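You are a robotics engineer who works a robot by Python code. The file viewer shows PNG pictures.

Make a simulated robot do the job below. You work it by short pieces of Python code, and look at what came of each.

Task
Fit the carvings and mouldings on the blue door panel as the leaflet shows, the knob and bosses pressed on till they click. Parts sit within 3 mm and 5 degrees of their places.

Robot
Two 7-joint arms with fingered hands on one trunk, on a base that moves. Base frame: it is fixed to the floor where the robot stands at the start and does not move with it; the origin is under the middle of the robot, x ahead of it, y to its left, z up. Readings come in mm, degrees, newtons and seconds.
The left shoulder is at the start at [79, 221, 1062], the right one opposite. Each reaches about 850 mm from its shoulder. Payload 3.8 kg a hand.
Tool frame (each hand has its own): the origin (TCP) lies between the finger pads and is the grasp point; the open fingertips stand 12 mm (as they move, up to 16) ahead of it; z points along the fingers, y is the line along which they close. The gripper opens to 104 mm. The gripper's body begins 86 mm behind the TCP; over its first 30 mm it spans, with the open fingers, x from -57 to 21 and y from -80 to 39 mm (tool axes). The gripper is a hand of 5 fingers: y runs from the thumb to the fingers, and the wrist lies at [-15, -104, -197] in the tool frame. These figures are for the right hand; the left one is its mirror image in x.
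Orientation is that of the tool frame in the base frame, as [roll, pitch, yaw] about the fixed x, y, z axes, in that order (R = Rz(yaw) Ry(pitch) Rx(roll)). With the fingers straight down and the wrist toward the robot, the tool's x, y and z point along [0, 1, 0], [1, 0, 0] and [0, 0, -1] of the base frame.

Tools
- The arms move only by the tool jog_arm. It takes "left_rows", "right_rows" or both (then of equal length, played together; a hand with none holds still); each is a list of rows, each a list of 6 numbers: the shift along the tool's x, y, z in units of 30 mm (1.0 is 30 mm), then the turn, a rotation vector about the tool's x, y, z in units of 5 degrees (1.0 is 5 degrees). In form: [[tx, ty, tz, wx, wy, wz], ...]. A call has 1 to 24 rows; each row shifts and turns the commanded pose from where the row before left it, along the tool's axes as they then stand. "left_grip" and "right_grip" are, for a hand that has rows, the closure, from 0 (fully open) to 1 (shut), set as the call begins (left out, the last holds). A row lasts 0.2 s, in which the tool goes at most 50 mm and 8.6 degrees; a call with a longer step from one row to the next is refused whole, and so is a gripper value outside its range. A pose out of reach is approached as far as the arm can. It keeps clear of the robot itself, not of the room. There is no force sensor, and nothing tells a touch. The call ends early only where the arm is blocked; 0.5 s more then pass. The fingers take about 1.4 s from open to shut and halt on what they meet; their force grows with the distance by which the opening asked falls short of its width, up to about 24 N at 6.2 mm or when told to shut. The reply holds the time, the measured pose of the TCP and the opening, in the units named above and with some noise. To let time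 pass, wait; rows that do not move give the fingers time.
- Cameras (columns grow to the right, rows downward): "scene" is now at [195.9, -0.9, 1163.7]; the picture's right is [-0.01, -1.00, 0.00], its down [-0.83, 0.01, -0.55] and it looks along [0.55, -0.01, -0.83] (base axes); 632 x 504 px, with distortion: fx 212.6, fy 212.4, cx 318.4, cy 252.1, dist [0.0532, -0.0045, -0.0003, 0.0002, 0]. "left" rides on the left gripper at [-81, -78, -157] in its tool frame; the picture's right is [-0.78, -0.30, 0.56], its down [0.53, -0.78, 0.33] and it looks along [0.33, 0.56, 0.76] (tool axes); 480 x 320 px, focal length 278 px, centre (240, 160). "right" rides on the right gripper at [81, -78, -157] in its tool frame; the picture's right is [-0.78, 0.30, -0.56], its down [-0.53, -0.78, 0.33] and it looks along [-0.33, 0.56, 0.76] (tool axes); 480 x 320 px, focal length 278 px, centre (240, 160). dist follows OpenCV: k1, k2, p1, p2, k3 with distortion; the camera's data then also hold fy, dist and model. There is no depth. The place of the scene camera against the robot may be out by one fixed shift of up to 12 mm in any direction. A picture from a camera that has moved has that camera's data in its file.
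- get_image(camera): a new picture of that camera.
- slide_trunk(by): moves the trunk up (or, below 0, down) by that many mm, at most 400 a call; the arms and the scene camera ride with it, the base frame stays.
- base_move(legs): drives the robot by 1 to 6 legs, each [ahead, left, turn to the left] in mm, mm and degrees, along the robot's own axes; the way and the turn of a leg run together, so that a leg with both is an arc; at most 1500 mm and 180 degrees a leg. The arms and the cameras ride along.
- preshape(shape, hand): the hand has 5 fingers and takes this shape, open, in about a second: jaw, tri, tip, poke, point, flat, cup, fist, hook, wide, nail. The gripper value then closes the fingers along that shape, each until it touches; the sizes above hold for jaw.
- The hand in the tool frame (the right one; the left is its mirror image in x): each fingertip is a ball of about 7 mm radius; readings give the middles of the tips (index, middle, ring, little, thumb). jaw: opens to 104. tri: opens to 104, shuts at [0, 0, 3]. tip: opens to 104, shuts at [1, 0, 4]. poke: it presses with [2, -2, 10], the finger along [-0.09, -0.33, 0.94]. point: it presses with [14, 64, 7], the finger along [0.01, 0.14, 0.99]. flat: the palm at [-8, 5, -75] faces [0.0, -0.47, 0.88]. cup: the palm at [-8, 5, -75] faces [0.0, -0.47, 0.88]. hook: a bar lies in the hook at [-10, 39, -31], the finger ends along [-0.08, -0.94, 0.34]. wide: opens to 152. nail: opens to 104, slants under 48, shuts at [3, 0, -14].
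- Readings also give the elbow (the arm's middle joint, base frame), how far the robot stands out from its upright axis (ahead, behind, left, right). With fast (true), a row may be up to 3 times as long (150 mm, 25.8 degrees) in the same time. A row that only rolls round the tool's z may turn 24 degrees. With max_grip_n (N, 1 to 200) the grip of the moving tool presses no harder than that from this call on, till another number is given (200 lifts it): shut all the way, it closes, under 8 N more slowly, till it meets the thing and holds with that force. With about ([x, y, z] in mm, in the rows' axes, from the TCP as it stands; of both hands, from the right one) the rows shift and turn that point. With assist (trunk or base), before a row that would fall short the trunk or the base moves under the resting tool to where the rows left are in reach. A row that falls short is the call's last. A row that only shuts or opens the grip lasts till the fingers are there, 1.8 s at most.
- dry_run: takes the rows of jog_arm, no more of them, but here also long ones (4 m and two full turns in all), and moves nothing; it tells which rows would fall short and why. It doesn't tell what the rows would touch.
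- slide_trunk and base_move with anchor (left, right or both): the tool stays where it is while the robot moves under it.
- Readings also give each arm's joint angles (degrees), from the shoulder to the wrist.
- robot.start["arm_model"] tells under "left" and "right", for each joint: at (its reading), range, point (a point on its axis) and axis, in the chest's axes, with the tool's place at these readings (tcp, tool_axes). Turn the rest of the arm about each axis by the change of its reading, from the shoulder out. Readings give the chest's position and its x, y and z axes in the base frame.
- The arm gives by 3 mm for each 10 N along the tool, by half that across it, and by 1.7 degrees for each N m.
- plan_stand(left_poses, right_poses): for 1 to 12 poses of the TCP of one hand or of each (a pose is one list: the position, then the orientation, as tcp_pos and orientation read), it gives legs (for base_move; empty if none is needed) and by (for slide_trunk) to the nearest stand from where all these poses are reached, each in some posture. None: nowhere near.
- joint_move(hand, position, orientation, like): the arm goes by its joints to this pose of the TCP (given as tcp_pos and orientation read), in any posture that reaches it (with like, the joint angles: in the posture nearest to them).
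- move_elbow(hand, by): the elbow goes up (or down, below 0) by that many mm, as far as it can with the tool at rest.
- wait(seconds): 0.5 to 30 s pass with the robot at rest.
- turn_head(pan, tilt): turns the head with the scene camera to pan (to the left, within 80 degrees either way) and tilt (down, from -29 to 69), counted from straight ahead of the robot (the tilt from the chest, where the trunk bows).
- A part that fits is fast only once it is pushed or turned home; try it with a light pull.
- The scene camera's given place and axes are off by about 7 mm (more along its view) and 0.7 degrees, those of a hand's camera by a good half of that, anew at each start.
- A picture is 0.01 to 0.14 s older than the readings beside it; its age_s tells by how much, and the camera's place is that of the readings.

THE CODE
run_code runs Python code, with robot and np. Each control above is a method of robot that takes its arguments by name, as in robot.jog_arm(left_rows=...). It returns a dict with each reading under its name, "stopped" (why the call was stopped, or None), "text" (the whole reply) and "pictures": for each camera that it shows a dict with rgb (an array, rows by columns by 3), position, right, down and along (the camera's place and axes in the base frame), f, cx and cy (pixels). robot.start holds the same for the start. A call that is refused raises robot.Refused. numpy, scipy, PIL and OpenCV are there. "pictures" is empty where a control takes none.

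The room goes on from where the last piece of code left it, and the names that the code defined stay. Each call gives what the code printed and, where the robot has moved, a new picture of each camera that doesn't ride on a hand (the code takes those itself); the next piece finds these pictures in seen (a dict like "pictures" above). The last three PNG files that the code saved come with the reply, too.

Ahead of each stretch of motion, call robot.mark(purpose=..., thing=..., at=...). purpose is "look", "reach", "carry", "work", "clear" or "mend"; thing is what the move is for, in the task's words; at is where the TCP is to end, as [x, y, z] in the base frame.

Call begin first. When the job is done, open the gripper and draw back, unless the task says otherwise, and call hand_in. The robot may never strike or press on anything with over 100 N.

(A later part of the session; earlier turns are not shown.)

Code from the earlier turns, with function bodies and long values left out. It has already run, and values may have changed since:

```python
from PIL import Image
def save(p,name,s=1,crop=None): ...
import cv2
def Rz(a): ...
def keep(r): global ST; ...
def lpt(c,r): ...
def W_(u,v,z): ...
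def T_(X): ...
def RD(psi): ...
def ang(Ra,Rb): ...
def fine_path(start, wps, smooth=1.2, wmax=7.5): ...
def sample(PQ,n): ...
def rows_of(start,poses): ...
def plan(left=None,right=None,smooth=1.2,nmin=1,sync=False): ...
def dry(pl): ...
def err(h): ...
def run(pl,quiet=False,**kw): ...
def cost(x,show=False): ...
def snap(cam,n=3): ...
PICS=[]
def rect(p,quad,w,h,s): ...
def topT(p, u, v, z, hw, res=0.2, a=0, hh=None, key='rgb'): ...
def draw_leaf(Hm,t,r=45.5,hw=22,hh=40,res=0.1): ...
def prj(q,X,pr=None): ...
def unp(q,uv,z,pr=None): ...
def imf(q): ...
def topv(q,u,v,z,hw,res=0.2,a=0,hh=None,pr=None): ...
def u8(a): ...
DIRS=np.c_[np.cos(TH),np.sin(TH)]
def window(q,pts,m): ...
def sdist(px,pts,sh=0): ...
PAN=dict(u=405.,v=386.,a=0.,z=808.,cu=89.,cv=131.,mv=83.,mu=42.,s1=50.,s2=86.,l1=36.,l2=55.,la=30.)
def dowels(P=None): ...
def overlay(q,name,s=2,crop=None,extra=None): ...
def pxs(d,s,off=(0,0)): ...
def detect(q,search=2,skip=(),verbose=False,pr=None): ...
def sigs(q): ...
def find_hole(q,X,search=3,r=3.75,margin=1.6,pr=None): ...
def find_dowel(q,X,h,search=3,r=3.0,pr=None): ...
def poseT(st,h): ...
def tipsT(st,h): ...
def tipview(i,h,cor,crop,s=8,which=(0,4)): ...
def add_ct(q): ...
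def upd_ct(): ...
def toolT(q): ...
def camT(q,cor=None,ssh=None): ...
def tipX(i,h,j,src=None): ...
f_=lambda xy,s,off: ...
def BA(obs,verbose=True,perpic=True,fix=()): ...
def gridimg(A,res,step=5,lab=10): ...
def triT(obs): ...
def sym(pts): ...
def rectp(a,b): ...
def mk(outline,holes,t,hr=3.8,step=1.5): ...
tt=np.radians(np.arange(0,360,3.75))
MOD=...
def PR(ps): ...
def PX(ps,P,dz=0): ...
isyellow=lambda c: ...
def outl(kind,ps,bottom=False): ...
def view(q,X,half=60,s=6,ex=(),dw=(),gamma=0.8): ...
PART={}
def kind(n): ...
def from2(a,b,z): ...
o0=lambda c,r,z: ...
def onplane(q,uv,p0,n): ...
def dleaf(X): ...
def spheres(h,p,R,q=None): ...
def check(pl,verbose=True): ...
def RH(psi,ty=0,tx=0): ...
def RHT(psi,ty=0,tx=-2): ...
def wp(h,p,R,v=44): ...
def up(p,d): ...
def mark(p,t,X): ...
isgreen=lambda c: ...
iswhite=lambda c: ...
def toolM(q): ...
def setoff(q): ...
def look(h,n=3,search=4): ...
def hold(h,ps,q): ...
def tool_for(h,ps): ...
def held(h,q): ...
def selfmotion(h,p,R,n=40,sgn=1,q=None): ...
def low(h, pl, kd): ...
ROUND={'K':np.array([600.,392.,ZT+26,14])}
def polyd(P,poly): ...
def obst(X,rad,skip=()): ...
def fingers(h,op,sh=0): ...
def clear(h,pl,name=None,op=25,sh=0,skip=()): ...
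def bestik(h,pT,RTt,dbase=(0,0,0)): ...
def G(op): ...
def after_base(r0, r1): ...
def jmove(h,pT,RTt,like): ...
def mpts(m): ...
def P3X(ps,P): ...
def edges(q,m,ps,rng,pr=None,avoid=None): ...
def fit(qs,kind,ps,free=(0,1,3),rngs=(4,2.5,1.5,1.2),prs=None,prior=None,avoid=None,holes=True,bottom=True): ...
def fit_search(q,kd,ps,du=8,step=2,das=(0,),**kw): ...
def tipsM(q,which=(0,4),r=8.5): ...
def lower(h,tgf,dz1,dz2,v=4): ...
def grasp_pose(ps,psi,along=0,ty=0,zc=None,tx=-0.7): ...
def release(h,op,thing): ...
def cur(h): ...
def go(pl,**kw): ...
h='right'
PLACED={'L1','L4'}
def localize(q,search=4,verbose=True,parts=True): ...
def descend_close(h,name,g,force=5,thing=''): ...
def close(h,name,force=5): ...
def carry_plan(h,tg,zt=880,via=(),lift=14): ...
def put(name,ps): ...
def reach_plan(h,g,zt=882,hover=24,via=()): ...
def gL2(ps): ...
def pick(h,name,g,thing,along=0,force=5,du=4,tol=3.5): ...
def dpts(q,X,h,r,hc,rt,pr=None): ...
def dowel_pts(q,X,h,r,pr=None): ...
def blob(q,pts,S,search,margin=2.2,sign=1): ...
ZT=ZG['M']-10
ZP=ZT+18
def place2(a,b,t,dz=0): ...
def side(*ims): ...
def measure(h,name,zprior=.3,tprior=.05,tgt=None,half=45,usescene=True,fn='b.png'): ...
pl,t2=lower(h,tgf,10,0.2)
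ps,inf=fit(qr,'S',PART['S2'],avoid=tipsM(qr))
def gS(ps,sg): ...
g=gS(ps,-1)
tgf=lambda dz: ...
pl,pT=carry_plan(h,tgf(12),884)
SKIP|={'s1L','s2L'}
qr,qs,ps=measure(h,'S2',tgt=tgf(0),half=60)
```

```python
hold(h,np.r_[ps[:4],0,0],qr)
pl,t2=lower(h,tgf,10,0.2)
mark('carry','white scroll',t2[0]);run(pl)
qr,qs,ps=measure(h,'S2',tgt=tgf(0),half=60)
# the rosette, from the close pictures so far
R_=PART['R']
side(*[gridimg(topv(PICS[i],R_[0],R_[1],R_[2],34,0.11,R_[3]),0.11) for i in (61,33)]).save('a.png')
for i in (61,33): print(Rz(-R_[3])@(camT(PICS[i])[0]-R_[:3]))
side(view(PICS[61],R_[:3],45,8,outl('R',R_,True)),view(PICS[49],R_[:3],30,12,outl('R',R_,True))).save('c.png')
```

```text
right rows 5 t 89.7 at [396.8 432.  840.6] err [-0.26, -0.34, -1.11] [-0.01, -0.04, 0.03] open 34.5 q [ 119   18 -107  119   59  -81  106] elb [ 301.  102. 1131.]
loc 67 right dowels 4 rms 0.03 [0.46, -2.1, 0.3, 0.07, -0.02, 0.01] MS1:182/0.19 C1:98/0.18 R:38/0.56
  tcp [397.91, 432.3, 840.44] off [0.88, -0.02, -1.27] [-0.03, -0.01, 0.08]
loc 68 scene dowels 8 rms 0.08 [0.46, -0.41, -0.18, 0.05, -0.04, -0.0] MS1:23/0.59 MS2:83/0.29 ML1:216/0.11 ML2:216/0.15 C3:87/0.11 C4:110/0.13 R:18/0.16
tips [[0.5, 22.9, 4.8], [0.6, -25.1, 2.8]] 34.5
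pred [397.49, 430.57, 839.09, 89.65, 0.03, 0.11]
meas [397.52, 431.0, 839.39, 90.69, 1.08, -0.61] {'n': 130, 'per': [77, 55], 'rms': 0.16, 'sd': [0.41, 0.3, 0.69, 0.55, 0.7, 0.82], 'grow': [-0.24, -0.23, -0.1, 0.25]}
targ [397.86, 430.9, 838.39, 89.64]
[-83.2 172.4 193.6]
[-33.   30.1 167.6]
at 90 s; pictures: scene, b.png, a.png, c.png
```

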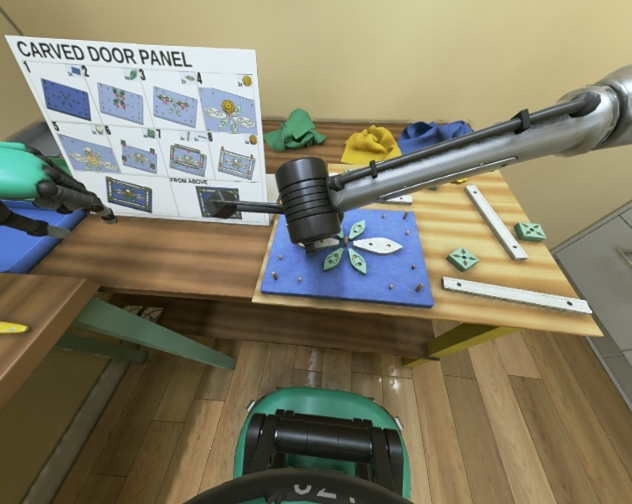

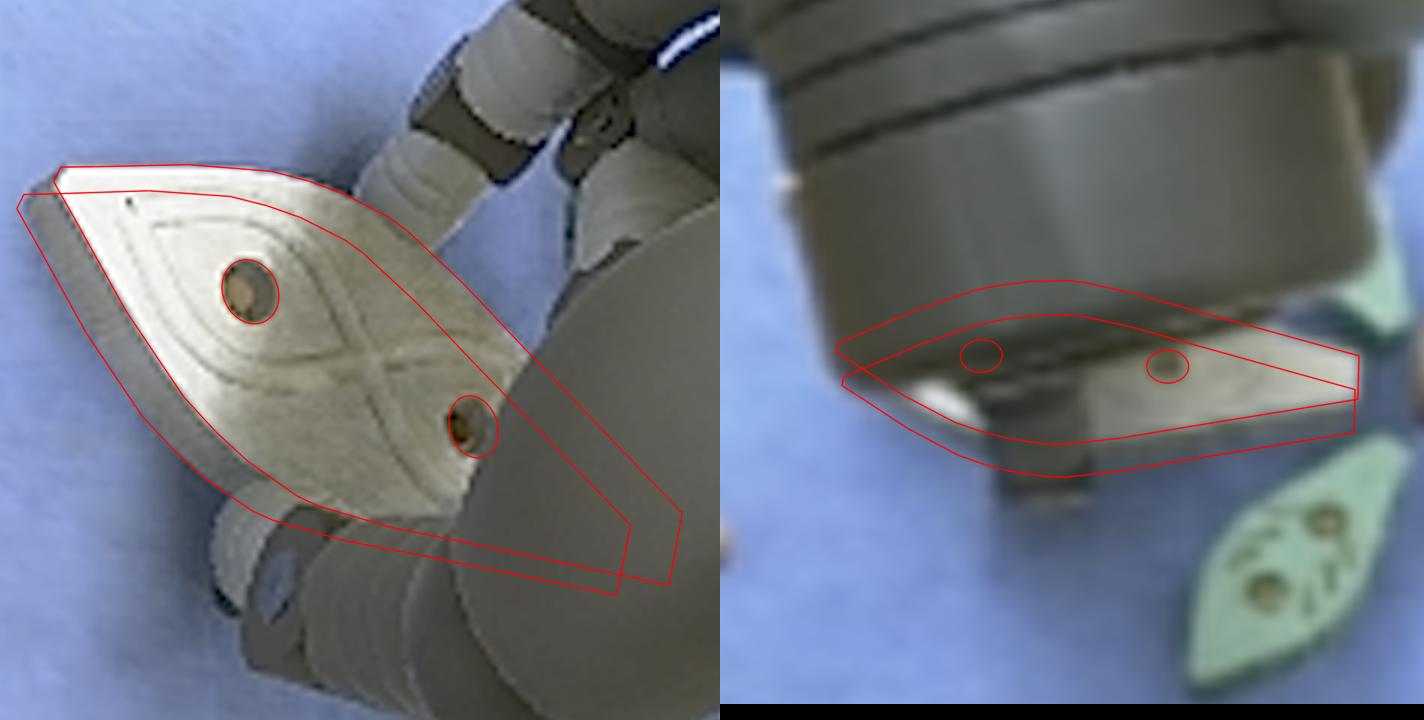

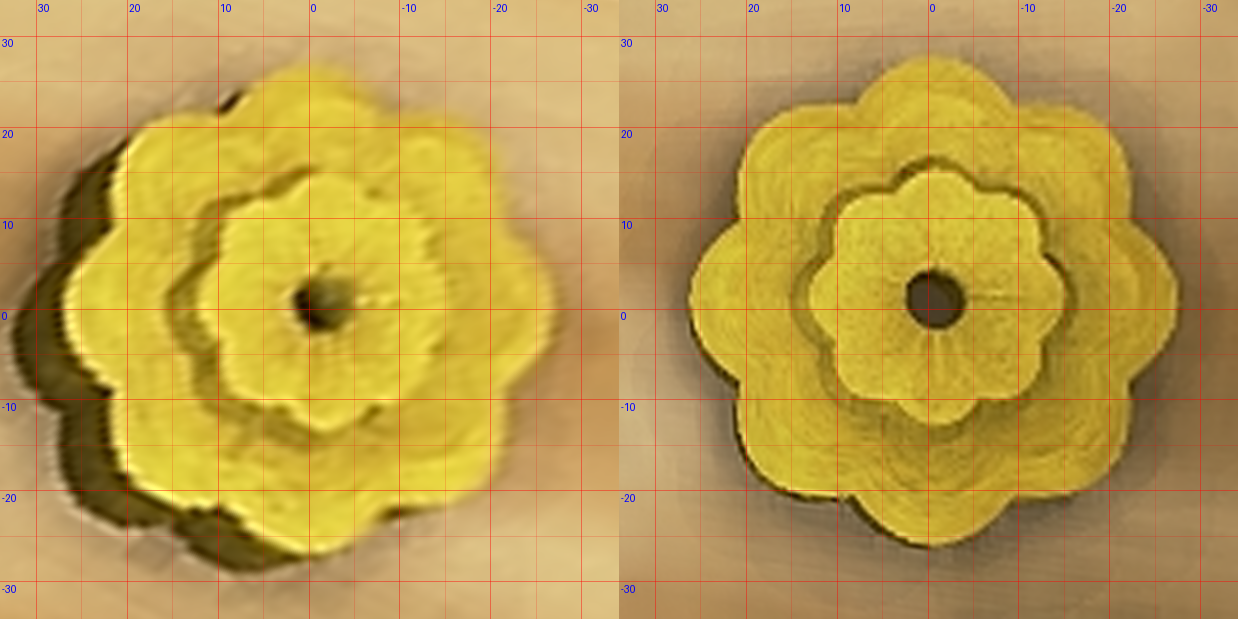

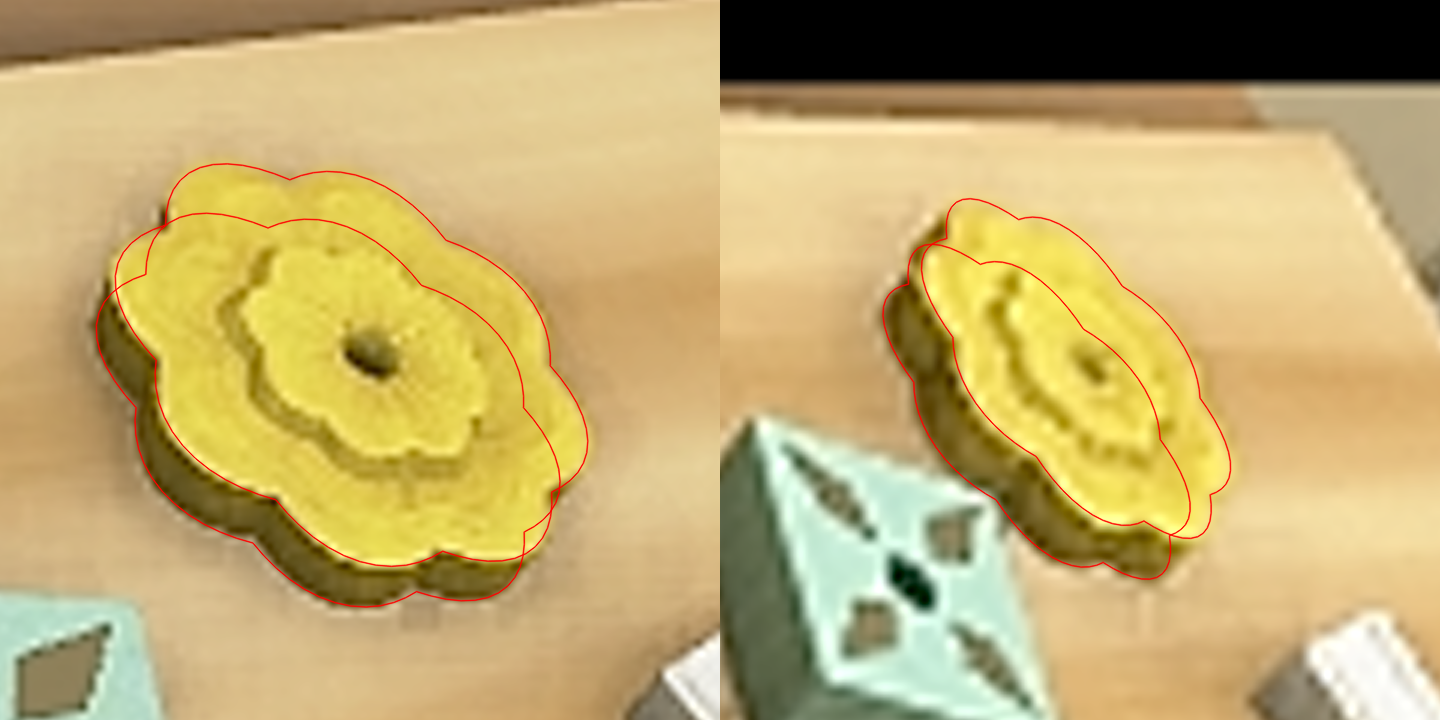

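```python
put('S2',tgf(0))
dl=(np.degrees(tt)+22.5)%45-22.5;rr=17*np.cos(np.radians(dl))+np.sqrt(100-(17*np.sin(np.radians(dl)))**2)
old=MOD['R'];MOD['R']=mk(np.c_[np.cos(tt),np.sin(tt)]*rr[:,None],[(0,0)],8,hr=3.3)
for k in ('test','test2','w'): MOD['R'][k]=old[k]
P,Nn,K=mpts(MOD['R']);P[K==1,2]=2.0
def outl(kind,ps,bottom=False):
    m=MOD[kind];e=[PX(ps,m['outline'])]+[PX(ps,h+DIRS*m['hr'],2. if kind=='R' else 0) for h in m['holes']]
    if bottom: e.append(PX(ps,m['outline'],-m['t']))
    return e
PART['R'],inf=fit([PICS[i] for i in (61,63,49,39,6)],'R',PART['R']);print(PART['R'],inf)
release(h,50,'white scroll')
gRo=lambda ps:grasp_pose(ps,ps[3]+22.5,0,zc=ZT+8.5)
g=gRo(PART['R'])
mark('reach','rosette',g[0])
pl=reach_plan(h,g,zt=886,hover=26);check(pl);clear(h,pl,op=55)
go({h:pl[h][:4]},quiet=True)
qr=look(h);qs=look('scene')
for n in ('S2','S1'): print(n,PART[n],fit([qr,qs],'S',np.r_[PART[n],0,0],free=range(6),holes=False,rngs=(2,1.5,1.2),prior=[.01,.01,.01,.01,.03,.03]))
go({h:pl[h][4:]},right_grip=G(61))
qr=look('right');qs=look('scene')
ps,inf=fit(qr,'R',PART['R'],avoid=tipsM(qr));print(ps.round(2).tolist(),PART['R'],inf)
side(view(qr,ps[:3],90,4,outl('R',ps,True),gamma=.7),view(qs,dowels()['ctr'][0],60,6,gamma=1)).save('b.png')
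```

```text
[652.7  87.2 818.4   9.1] {'n': 513, 'per': [123, 125, 126, 74, 86], 'rms': 0.21, 'sd': [0.03, 0.04, 0.15], 'grow': [-0.24, -0.05, -0.24, -0.13, -0.02, 0.09, -0.36, -0.0, -0.13, 0.26]}
open 49.2 91.3
right rows 14 leaflet [107, 113, 129, 152, 181, 211, 231, 256, 285, 318, 354, 384, 395, 398] ik err 0 margin 23 [ 92.  47. -72.  61.  92. -58. -22.]
hands apart [178, 180, 200, 240, 283, 327, 371, 415, 459, 505, 551, 588, 601, 605]
right clear panel:3 S2:9 S2:21 ctr:18 ctr:18 L3:34 cFR:27 cFR:23 cFR:40 C2:45 C2:44 R:41 R:23 R:17
loc 69 right dowels 4 rms 0.08 [0.22, -0.04, 0.73, 0.03, 0.04, -0.17] MS1:183/0.18 C1:107/0.14
  tcp [438.04, 377.71, 885.72] off [0.3, 0.53, -0.47] [-0.19, -0.08, 0.18]
loc 70 scene dowels 10 rms 0.10 [0.77, -0.76, -0.2, -0.01, -0.05, -0.01] MS1:119/0.10 MS2:143/0.22 ML1:216/0.10 ML2:216/0.13 C2:86/0.13 C3:86/0.12 C4:109/0.14 R:81/0.18
S2 [397.9 430.9 838.4  89.6] (array([397.3, 430.6, 839.5,  90.1,  -0.1,   0.1]), {'n': 224, 'per': [100, 127], 'rms': 0.18, 'sd': [0.07, 0.1, 0.24, 0.18, 1.08, 0.45], 'grow': [-0.3, 0.0, -0.09, 0.0]})
S1 [397.  300.9 838.4 -90.4] (array([397.3, 300.9, 838.7, -90.3,  -0.6,   1.4]), {'n': 218, 'per': [97, 121], 'rms': 0.17, 'sd': [0.16, 0.18, 0.31, 0.21, 0.69, 0.31], 'grow': [-0.12, 0.0, -0.03, 0.0]})
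right rows 10 t 95.0 at [652.1  87.1 848.9] err [0.31, -0.09, -0.87] [0.38, -0.11, 0.07] open 58.9 q [105  47 -98  60 109 -50 -24] elb [ 243.  -26. 1071.]
loc 71 right dowels 0 rms 0.00 [-0.4, -0.56, 0.32, 0.05, -0.0, -0.03] C2:112/0.17 R:92/0.30
  tcp [652.27, 88.16, 848.55] off [0.52, 0.93, -1.21] [0.29, -0.12, -0.01]
loc 72 scene dowels 10 rms 0.10 [0.33, -0.43, -0.1, 0.03, -0.02, -0.02] MS1:119/0.10 MS2:173/0.19 ML1:216/0.08 ML2:216/0.13 C1:87/0.20 C2:87/0.17 C3:86/0.10 C4:109/0.10 R:94/0.24
[652.65, 87.05, 818.39, 8.88] [652.7  87.2 818.4   9.1] {'n': 103, 'per': [105], 'rms': 0.19, 'sd': [0.05, 0.05, 0.23], 'grow': [-0.27, -0.07]}
at 95 s; pictures: scene, b.png
```

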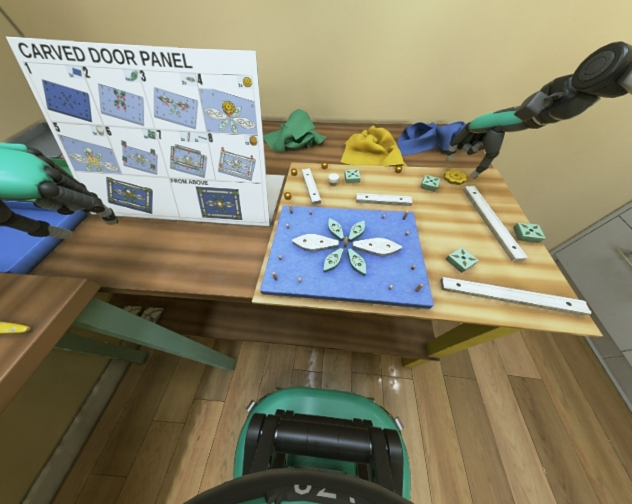

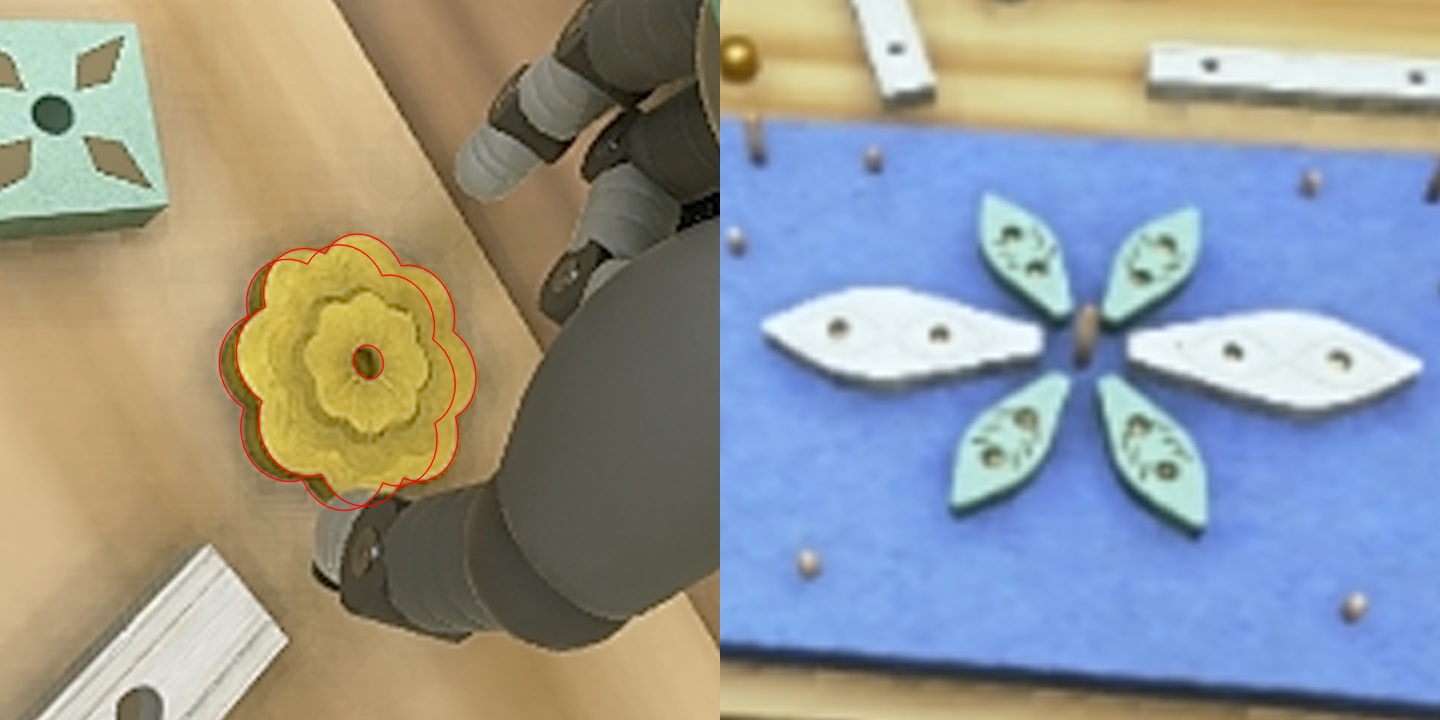

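```python
g=gRo(ps)
qr,ps=pick(h,'R',g,'rosette',0,force=6)
```

```text
right clear R:13 R:6 R:4 ML1:4
right rows 4 t 96.7 at [653.   86.  822.9] err [0.92, -0.1, -0.8] [-0.08, 0.11, -0.1] open 58.9 q [103  46 -97  60 108 -48 -25] elb [ 246.  -23. 1058.]
loc 73 right dowels 0 rms 0.00 [0.37, 0.07, 1.54, 0.01, 0.03, 0.03] C2:112/0.17 R:41/0.20
  tcp [652.52, 87.4, 821.98] off [0.42, 1.3, -1.73] [-0.04, 0.18, 0.1]
[652.51, 87.45, 818.39, 9.22] {'n': 54, 'per': [55], 'rms': 0.15, 'sd': [0.1, 0.08, 0.26], 'grow': [-0.48, 0.0]} in tool [ 0.1 -0.   3.6]
closed 42.5 [[-0.4, 28.6, 4.3], [0.5, -30.1, 3.1]] 98.2
loc 74 right dowels 0 rms 0.00 [0.63, 0.03, 1.0, -0.01, 0.04, -0.0] C2:112/0.15
  tcp [652.32, 87.37, 822.55] off [0.22, 1.26, -1.15] [-0.08, 0.18, 0.14]
[651.62, 86.78, 818.39, 8.98] {'n': 52, 'per': [53], 'rms': 0.16, 'sd': [0.12, 0.15, 0.31], 'grow': [-0.38, 0.07]}
at 98 s; pictures: scene, a.png
```

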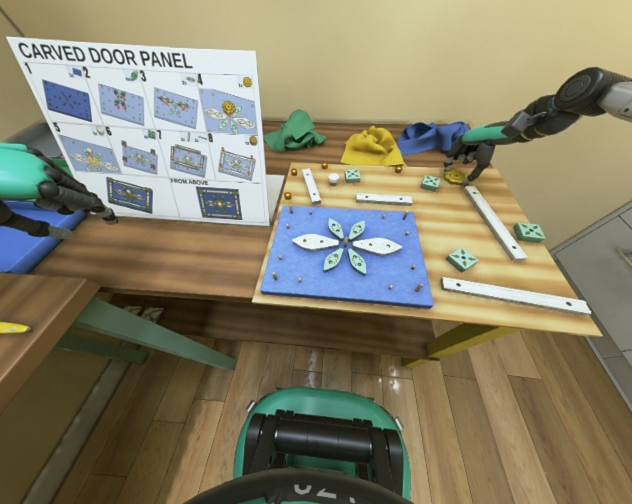

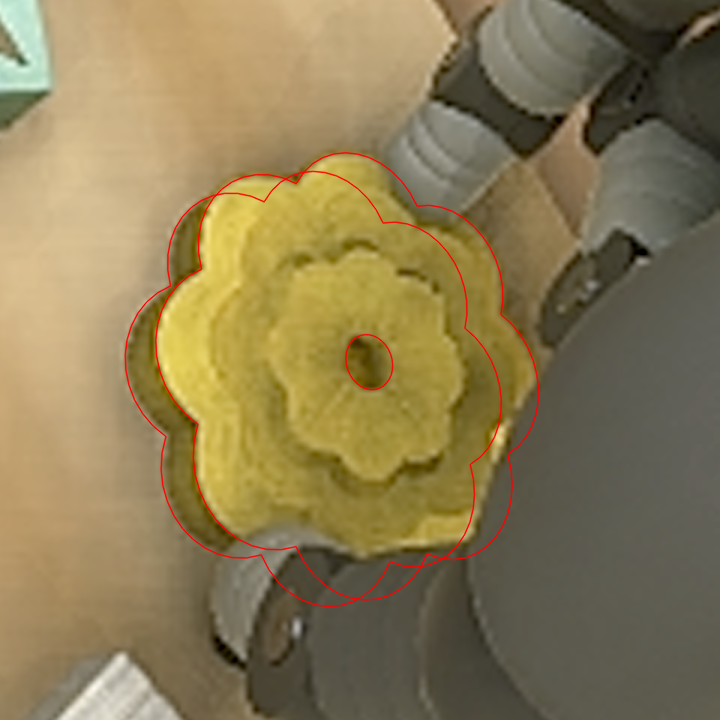

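```python
CTR=dowels()['ctr'][0]
tgf=lambda dz:np.array([CTR[0],CTR[1],ZP+10+8+dz,45+PAN['a']])
pl,pT=carry_plan(h,tgf(23),886)
check(pl);clear(h,pl,'R',op=44,sh=-1)
mark('carry','rosette',pT);go(pl)
SKIP|={'ctr'}
qr,qs,ps=measure(h,'R',tgt=tgf(0),half=60);save(qr,'r.png',2)
```

```text
right rows 15 leaflet [397, 397, 394, 387, 371, 345, 312, 275, 241, 210, 184, 165, 156, 152, 151] ik err 0 margin 23 [ 89.  48. -74. 121.  82. -62.   4.]
hands apart [604, 604, 599, 590, 563, 534, 506, 479, 452, 411, 370, 331, 313, 313, 313]
right clear ML1:9 ML1:11 ML1:18 C2:32 C2:48 C2:51 C2:53 cFR:34 cFR:30 cFR:31 cFR:43 ctr:27 ctr:21 ctr:8 ctr:4
right rows 15 t 101.6 at [398.6 365.3 872.6] err [1.17, -0.24, -2.1] [0.06, -0.14, -0.05] open 42.6 q [ 116   49 -103  121   92  -46    6] elb [ 234.  -36. 1107.]
loc 75 right dowels 3 rms 0.02 [1.62, -0.08, 0.39, 0.02, 0.1, -0.04] MS2:90/0.18
  tcp [397.83, 366.79, 873.48] off [0.37, 1.26, -1.23] [0.31, -0.3, -0.16]
loc 76 scene dowels 9 rms 0.15 [0.27, -0.56, -0.13, 0.01, -0.02, 0.01] MS1:119/0.11 MS2:29/0.29 ML1:216/0.11 ML2:216/0.13 C1:24/0.31 C3:85/0.09 C4:110/0.13
tips [[-0.4, 28.6, 4.3], [0.5, -30.1, 3.1]] 42.6
pred [397.62, 365.93, 869.31, 44.33, -0.06, -0.61]
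meas [397.64, 365.7, 869.9, 43.93, -0.85, 0.13] {'n': 104, 'per': [58, 49], 'rms': 0.19, 'sd': [0.31, 0.18, 0.53, 0.37, 0.83, 0.68], 'grow': [-0.01, -0.24, -0.13, -0.04]}
targ [397.44, 365.9, 846.39, 44.64]
at 102 s; pictures: scene, b.png, r.png
```

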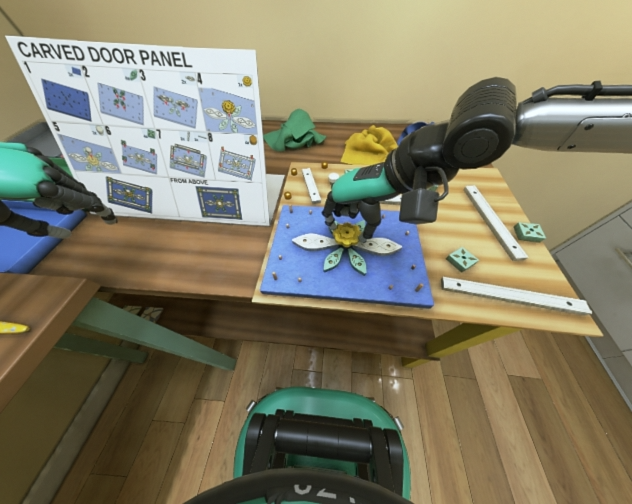

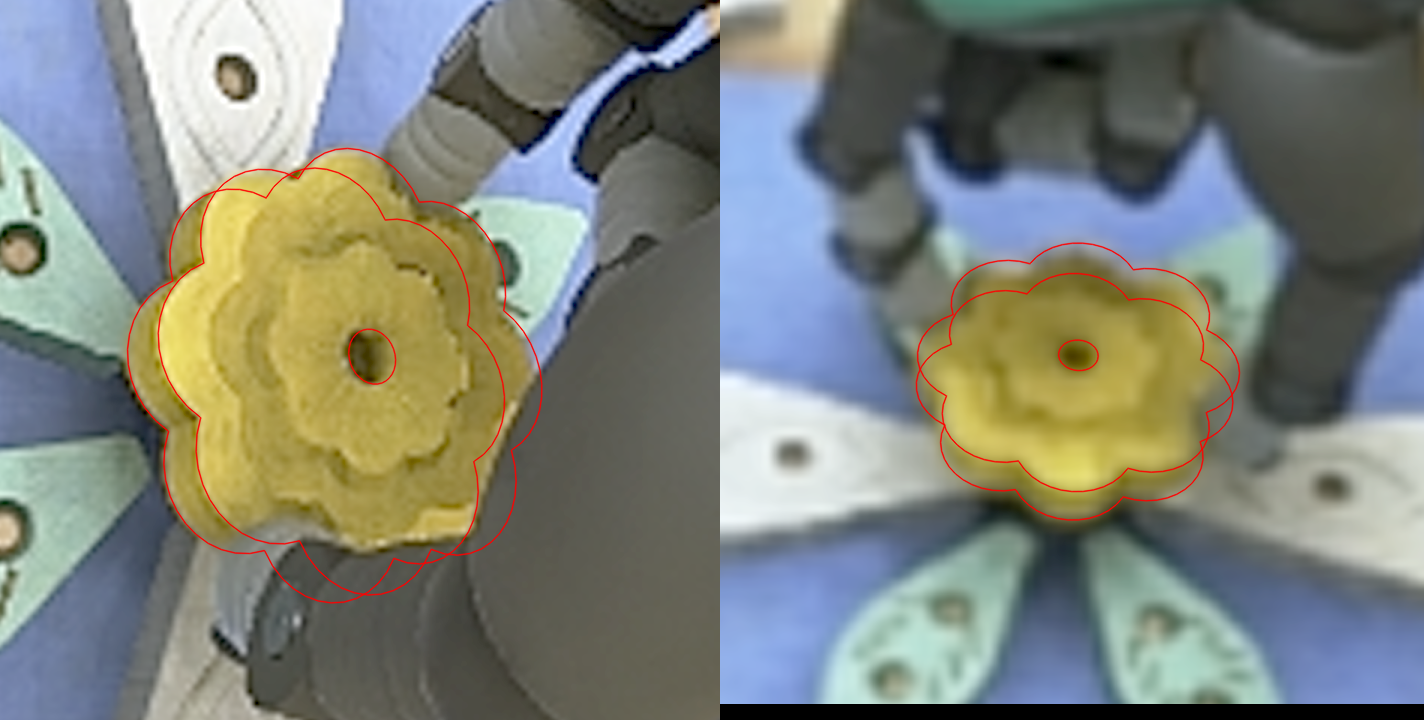

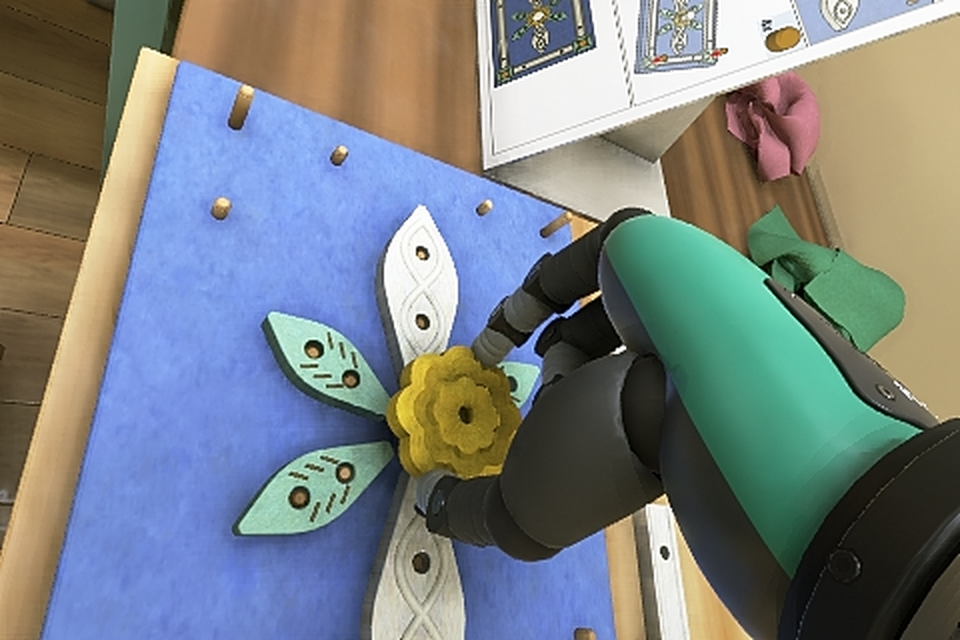

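```python
isblue=lambda c:(c[:,2]>1.6*c[:,0])&(c[:,2]>25)
def setpanel(a,b):
    MOD['P']=mk(rectp(a,b),np.zeros((0,2)),18,step=5);MOD['P']['test']=isblue;MOD['P']['test2']=lambda c:(c[:,2]>1.3*c[:,0])
pp=np.array([PAN['u'],PAN['v'],ZP,PAN['a']]);pics=[PICS[i] for i in (1,5,8,11,16,26,35,43,55,65,69,75)]
for a,b in ((106,146),(107,147),(108,148)):
    setpanel(a,b);print(a,b,fit(pics,'P',pp,free=(0,1,2,3),rngs=(2.5,1.5),bottom=False))
```

```text
106 146 (array([397.4, 365.5, 826.9,  -0.4]), {'n': 300, 'per': [46, 31, 87, 3, 24, 14, 28, 12, 28, 14, 44, 23], 'rms': 0.23, 'sd': [0.09, 0.1, 0.14, 0.04], 'grow': [1.4, -0.0, 1.31, -0.0, 0.98, 0.0, 0.01, 0.0, 1.36, 0.0, 0.59, 0.0, 1.21, -0.0, 0.95, 0.0, 1.4, -0.0, 1.31, -0.0, 1.4, 0.0, 0.88, 0.0]})
107 147 (array([397.3, 366.1, 826.5,  -0.4]), {'n': 606, 'per': [100, 79, 97, 13, 38, 64, 52, 27, 40, 42, 54, 57], 'rms': 0.24, 'sd': [0.05, 0.05, 0.08, 0.02], 'grow': [1.1, 0.0, 1.09, -0.0, 0.76, 0.0, 1.65, -0.0, 1.43, -0.0, 1.24, -0.0, 1.15, -0.0, 1.44, 0.0, 1.16, 0.0, 1.15, -0.0, 0.95, 0.0, 1.38, 0.0]})
108 148 (array([396.9, 365.8, 826.5,  -0.3]), {'n': 778, 'per': [113, 84, 96, 48, 82, 72, 58, 65, 45, 60, 72, 95], 'rms': 0.26, 'sd': [0.05, 0.04, 0.08, 0.02], 'grow': [0.6, 0.0, 0.65, -0.0, 0.4, 0.0, 1.16, -0.0, 0.93, 0.0, 0.74, 0.0, 0.67, -0.0, 1.02, -0.0, 0.71, -0.0, 0.35, -0.0, 0.59, 0.0, 0.87, 0.0]})
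at 102 s; pictures: none, as the robot has not moved
```

```python
LAND=set()
usep={'S1':[65,67,69,70,72,75],'S2':[69,70,72,75],'L1':[49,52,62,65,69,72,75],'L4':[49,52,62,65,69,72,75],'L2':[49,52,55,57,62,69,72],'L3':[49,52,55,57,62,69,72]}
for n,ii in usep.items():
    p_,inf=fit([PICS[i] for i in ii],kind(n),PART[n],free=(0,1,2,3),rngs=(2,1.5,1.2),holes=False,bottom=False);print(n,p_.round(2).tolist(),PART[n].round(2).tolist(),inf['per'],inf['rms'],inf['sd']);PART[n]=p_
PLACED-=set(usep);LAND|=set(usep)
qr,qs,ps=measure(h,'R',tgt=tgf(0),half=60,fn='a.png')
hold(h,np.r_[ps[:4],0,0],qr)
pl,t2=lower(h,tgf,21.5,8,v=3.5)
mark('carry','rosette',t2[0]);run(pl)
qr,qs,ps=measure(h,'R',tgt=tgf(0),half=60)
```

```text
S1 [397.39, 300.96, 838.12, -90.68] [397.03, 300.9, 838.39, -90.36] [54, 51, 72, 121, 121, 47] 0.22 [0.08, 0.13, 0.15, 0.09]
S2 [397.44, 430.54, 838.86, 90.34] [397.86, 430.9, 838.39, 89.64] [123, 127, 126, 93] 0.21 [0.05, 0.07, 0.13, 0.08]
L1 [358.32, 344.11, 837.98, -150.6] [359.2, 344.14, 838.39, -150.36] [61, 56, 59, 42, 19, 56, 66] 0.22 [0.07, 0.05, 0.1, 0.11]
L4 [359.05, 388.81, 837.77, 147.75] [359.48, 388.14, 838.39, 149.64] [17, 51, 50, 46, 30, 54, 71] 0.18 [0.07, 0.05, 0.06, 0.12]
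L2 [436.61, 387.49, 837.98, 29.56] [435.69, 387.66, 838.39, 29.64] [55, 62, 75, 75, 62, 74, 62] 0.18 [0.08, 0.03, 0.12, 0.08]
L3 [435.29, 343.01, 838.22, -30.46] [435.41, 343.66, 838.39, -30.36] [40, 66, 76, 76, 67, 25, 66] 0.16 [0.08, 0.04, 0.11, 0.11]
loc 77 right dowels 3 rms 0.02 [1.85, -0.09, 0.28, 0.02, 0.07, -0.05] L1:94/0.21 L2:38/0.22 L4:103/0.20 S1:61/0.19 S2:125/0.15 MS2:89/0.20
  tcp [397.85, 366.73, 873.63] off [0.4, 1.21, -1.08] [0.29, -0.26, -0.14]
loc 78 scene dowels 9 rms 0.16 [0.16, -0.46, -0.05, 0.01, -0.0, -0.01] L1:93/0.16 L3:35/0.16 L4:88/0.16 S1:130/0.16 S2:145/0.13 MS1:119/0.09 MS2:29/0.27 ML1:216/0.11 ML2:216/0.13 C1:25/0.31 C3:85/0.09 C4:110/0.13
tips [[-0.4, 28.6, 4.3], [0.5, -30.1, 3.1]] 42.6
pred [397.65, 365.87, 869.46, 44.35, -0.05, -0.58]
meas [397.71, 365.63, 870.06, 43.91, -1.08, 0.24] {'n': 97, 'per': [50, 49], 'rms': 0.19, 'sd': [0.3, 0.18, 0.55, 0.36, 0.88, 0.67], 'grow': [0.01, -0.0, -0.04, -0.07]}
targ [397.44, 365.9, 846.39, 44.64]
right rows 6 t 103.1 at [397.9 367.  858.6] err [0.7, 1.24, -0.44] [0.06, -0.14, 0.13] open 42.6 q [ 114   49 -103  120   90  -44    4] elb [ 232.  -34. 1097.]
loc 79 right dowels 3 rms 0.03 [0.92, -0.46, 0.07, 0.02, 0.09, 0.06] L1:87/0.28 L2:33/0.23 L4:97/0.18 S1:52/0.19 S2:123/0.17 MS2:56/0.17
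  tcp [397.71, 366.92, 858.71] off [0.53, 1.13, -0.33] [0.25, -0.18, 0.15]
loc 80 scene dowels 9 rms 0.14 [0.11, -0.42, -0.0, 0.02, 0.01, -0.01] L1:88/0.17 L2:38/0.26 L3:45/0.20 L4:83/0.16 S1:113/0.15 S2:139/0.11 MS1:119/0.09 ML1:216/0.11 ML2:216/0.14 C1:81/0.22 C3:85/0.10 C4:110/0.11
tips [[-0.4, 28.6, 4.3], [0.5, -30.1, 3.1]] 42.6
pred [397.58, 365.81, 855.14, 44.93, 0.03, 0.09]
meas [397.68, 365.95, 854.71, 45.04, -0.42, 0.27] {'n': 90, 'per': [54, 36], 'rms': 0.17, 'sd': [0.34, 0.22, 0.72, 0.39, 1.01, 0.63], 'grow': [-0.0, 0.0, -0.05, -0.48]}
targ [397.44, 365.9, 846.39, 44.64]
at 103 s; pictures: scene, a.png, b.png
```

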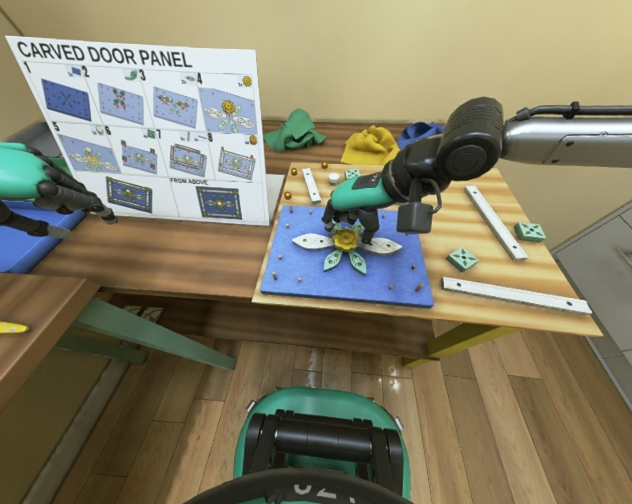

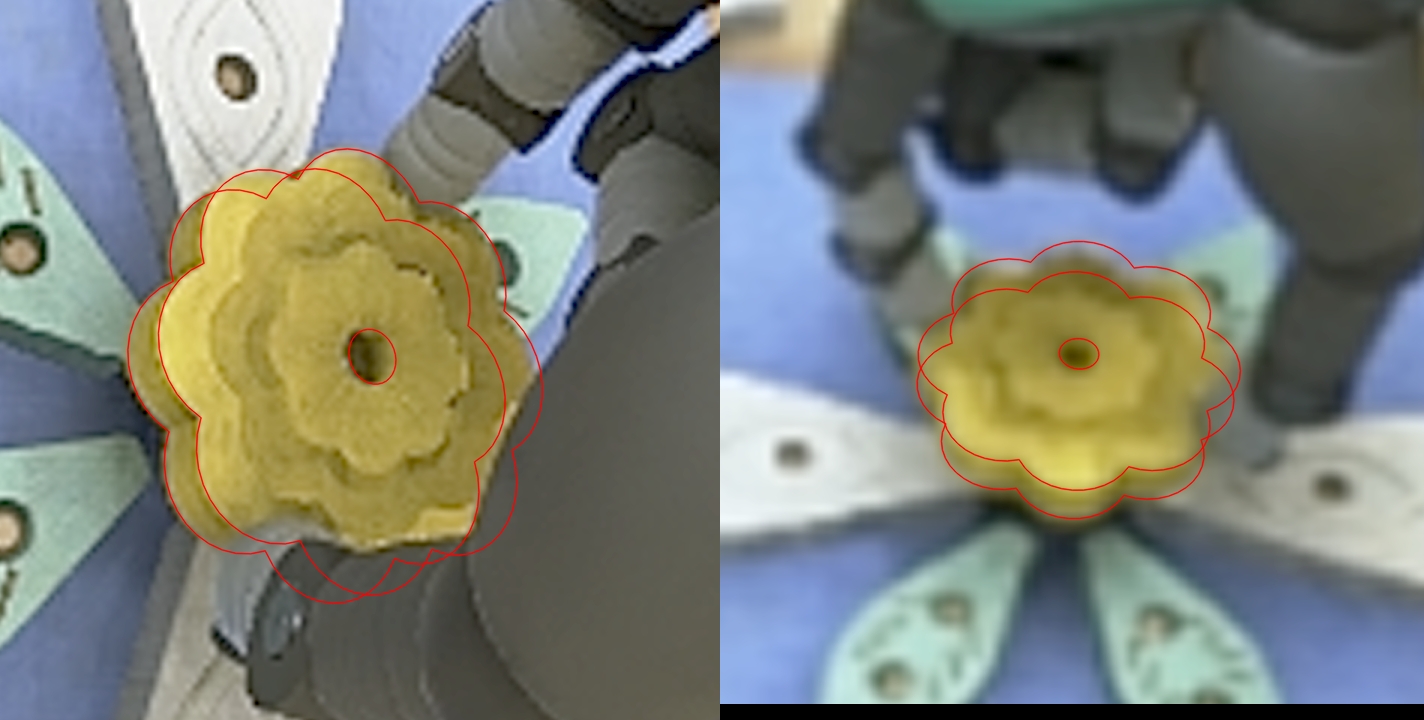

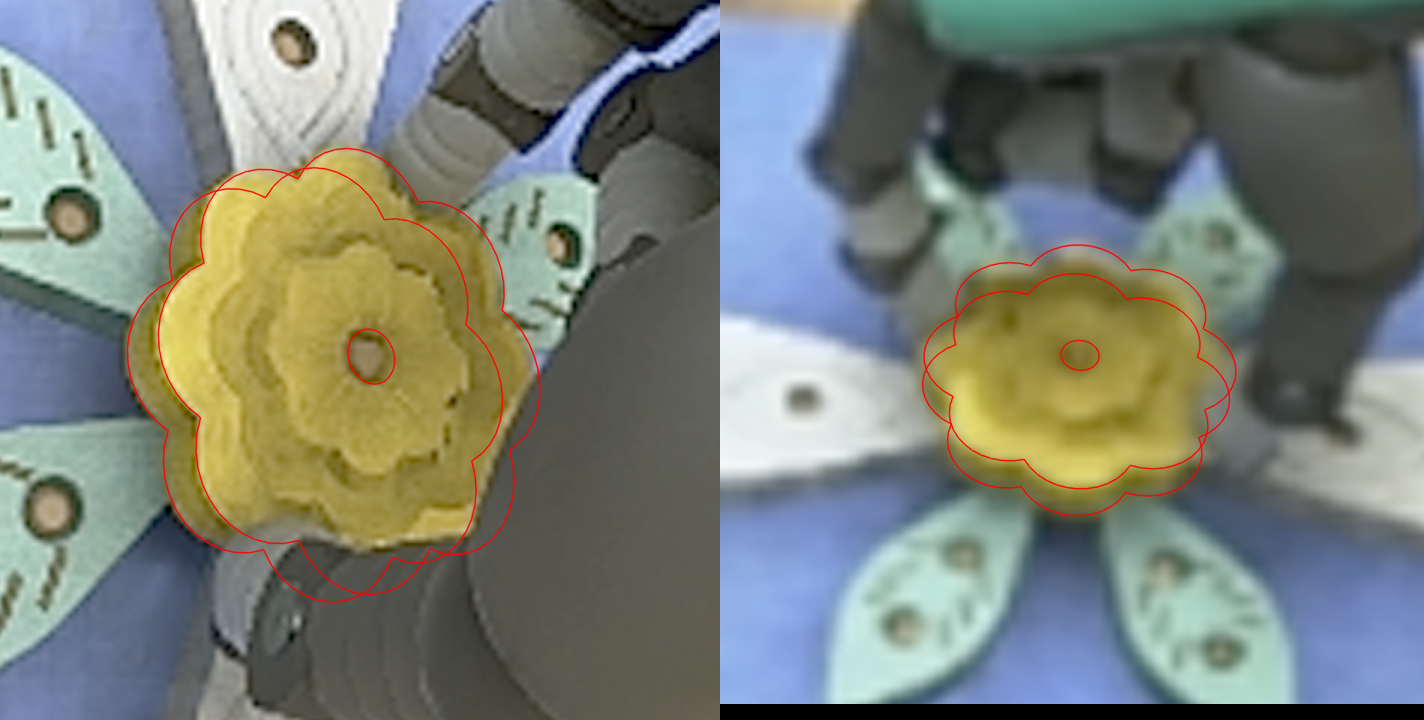

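```python
hold(h,np.r_[ps[:2],854.95,44.9,0,0],qr)
t2=tool_for(h,tgf(0.0));pl=plan(right=[wp(h,*t2,3.5)],smooth=0.6)
mark('carry','rosette',t2[0]);run(pl)
qr,qs,ps=measure(h,'R',tgt=tgf(0),half=60)
K0=np.r_[ROUND['K'][:2]-[1,0],ZT+15]
ims=[view(PICS[i],K0,hf,400//(2*hf)) for i,hf in ((43,28),(49,28),(65,20),(12,14))]
def sideview(q,X,hw,hh,res=0.08):
    # picture on the upright plane through X that faces the camera
    c=camT(q)[0];d=np.r_[(np.array(X)-c)[:2],0];d/=np.linalg.norm(d);r=np.cross(d,[0,0,1.])
    xs,ys=np.meshgrid(np.arange(-hw,hw+res/2,res),np.arange(hh,-hh-res/2,-res))
    m=prj(q,np.array(X)+xs[...,None]*r+ys[...,None]*[0,0,1.]).astype(np.float32)
    print('elev',np.degrees(np.arctan2(c[2]-X[2],np.linalg.norm((c-X)[:2]))).round(),np.linalg.norm(c-X).round())
    return cv2.remap(imf(q),m[...,0],m[...,1],cv2.INTER_CUBIC)
side(*ims).save('a.png')
side(*[view(PICS[i],np.r_[ROUND[n][:2],ZT+8],hf,400//(2*hf)) for i,n,hf in ((39,'B4',22),(65,'B1',20),(69,'B1',20),(12,'B1',10))]).save('c.png')
```

```text
right rows 4 t 104.4 at [397.2 366.6 850.8] err [0.26, 0.83, 0.32] [0.15, -0.18, -0.21] open 42.6 q [ 116   49 -105  121   90  -43    6] elb [ 235.  -31. 1100.]
loc 81 right dowels 3 rms 0.04 [0.14, 0.66, -0.58, -0.09, 0.16, 0.02] L1:84/0.24 L2:30/0.20 L4:95/0.16 S1:50/0.21 S2:122/0.19 MS2:26/0.21
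  tcp [397.4, 366.95, 850.79] off [0.46, 1.21, 0.31] [0.18, -0.22, -0.15]
loc 82 scene dowels 7 rms 0.08 [0.26, -0.0, -0.49, 0.07, -0.01, -0.02] L1:85/0.18 L2:25/0.15 L3:44/0.18 L4:79/0.16 S1:107/0.16 S2:137/0.12 MS1:119/0.10 ML1:214/0.10 ML2:216/0.13 C1:85/0.16 C3:85/0.07 C4:110/0.11
tips [[-0.4, 28.6, 4.3], [0.5, -30.1, 3.1]] 42.6
pred [397.37, 365.98, 847.03, 44.33, -0.07, 0.02]
meas [397.64, 366.12, 846.72, 44.44, -0.82, 0.47] {'n': 81, 'per': [49, 33], 'rms': 0.15, 'sd': [0.42, 0.29, 0.85, 0.47, 1.04, 0.8], 'grow': [-0.01, -0.0, -0.16, -0.28]}
targ [397.44, 365.9, 846.39, 44.64]
at 104 s; pictures: scene, b.png, a.png, c.png
```

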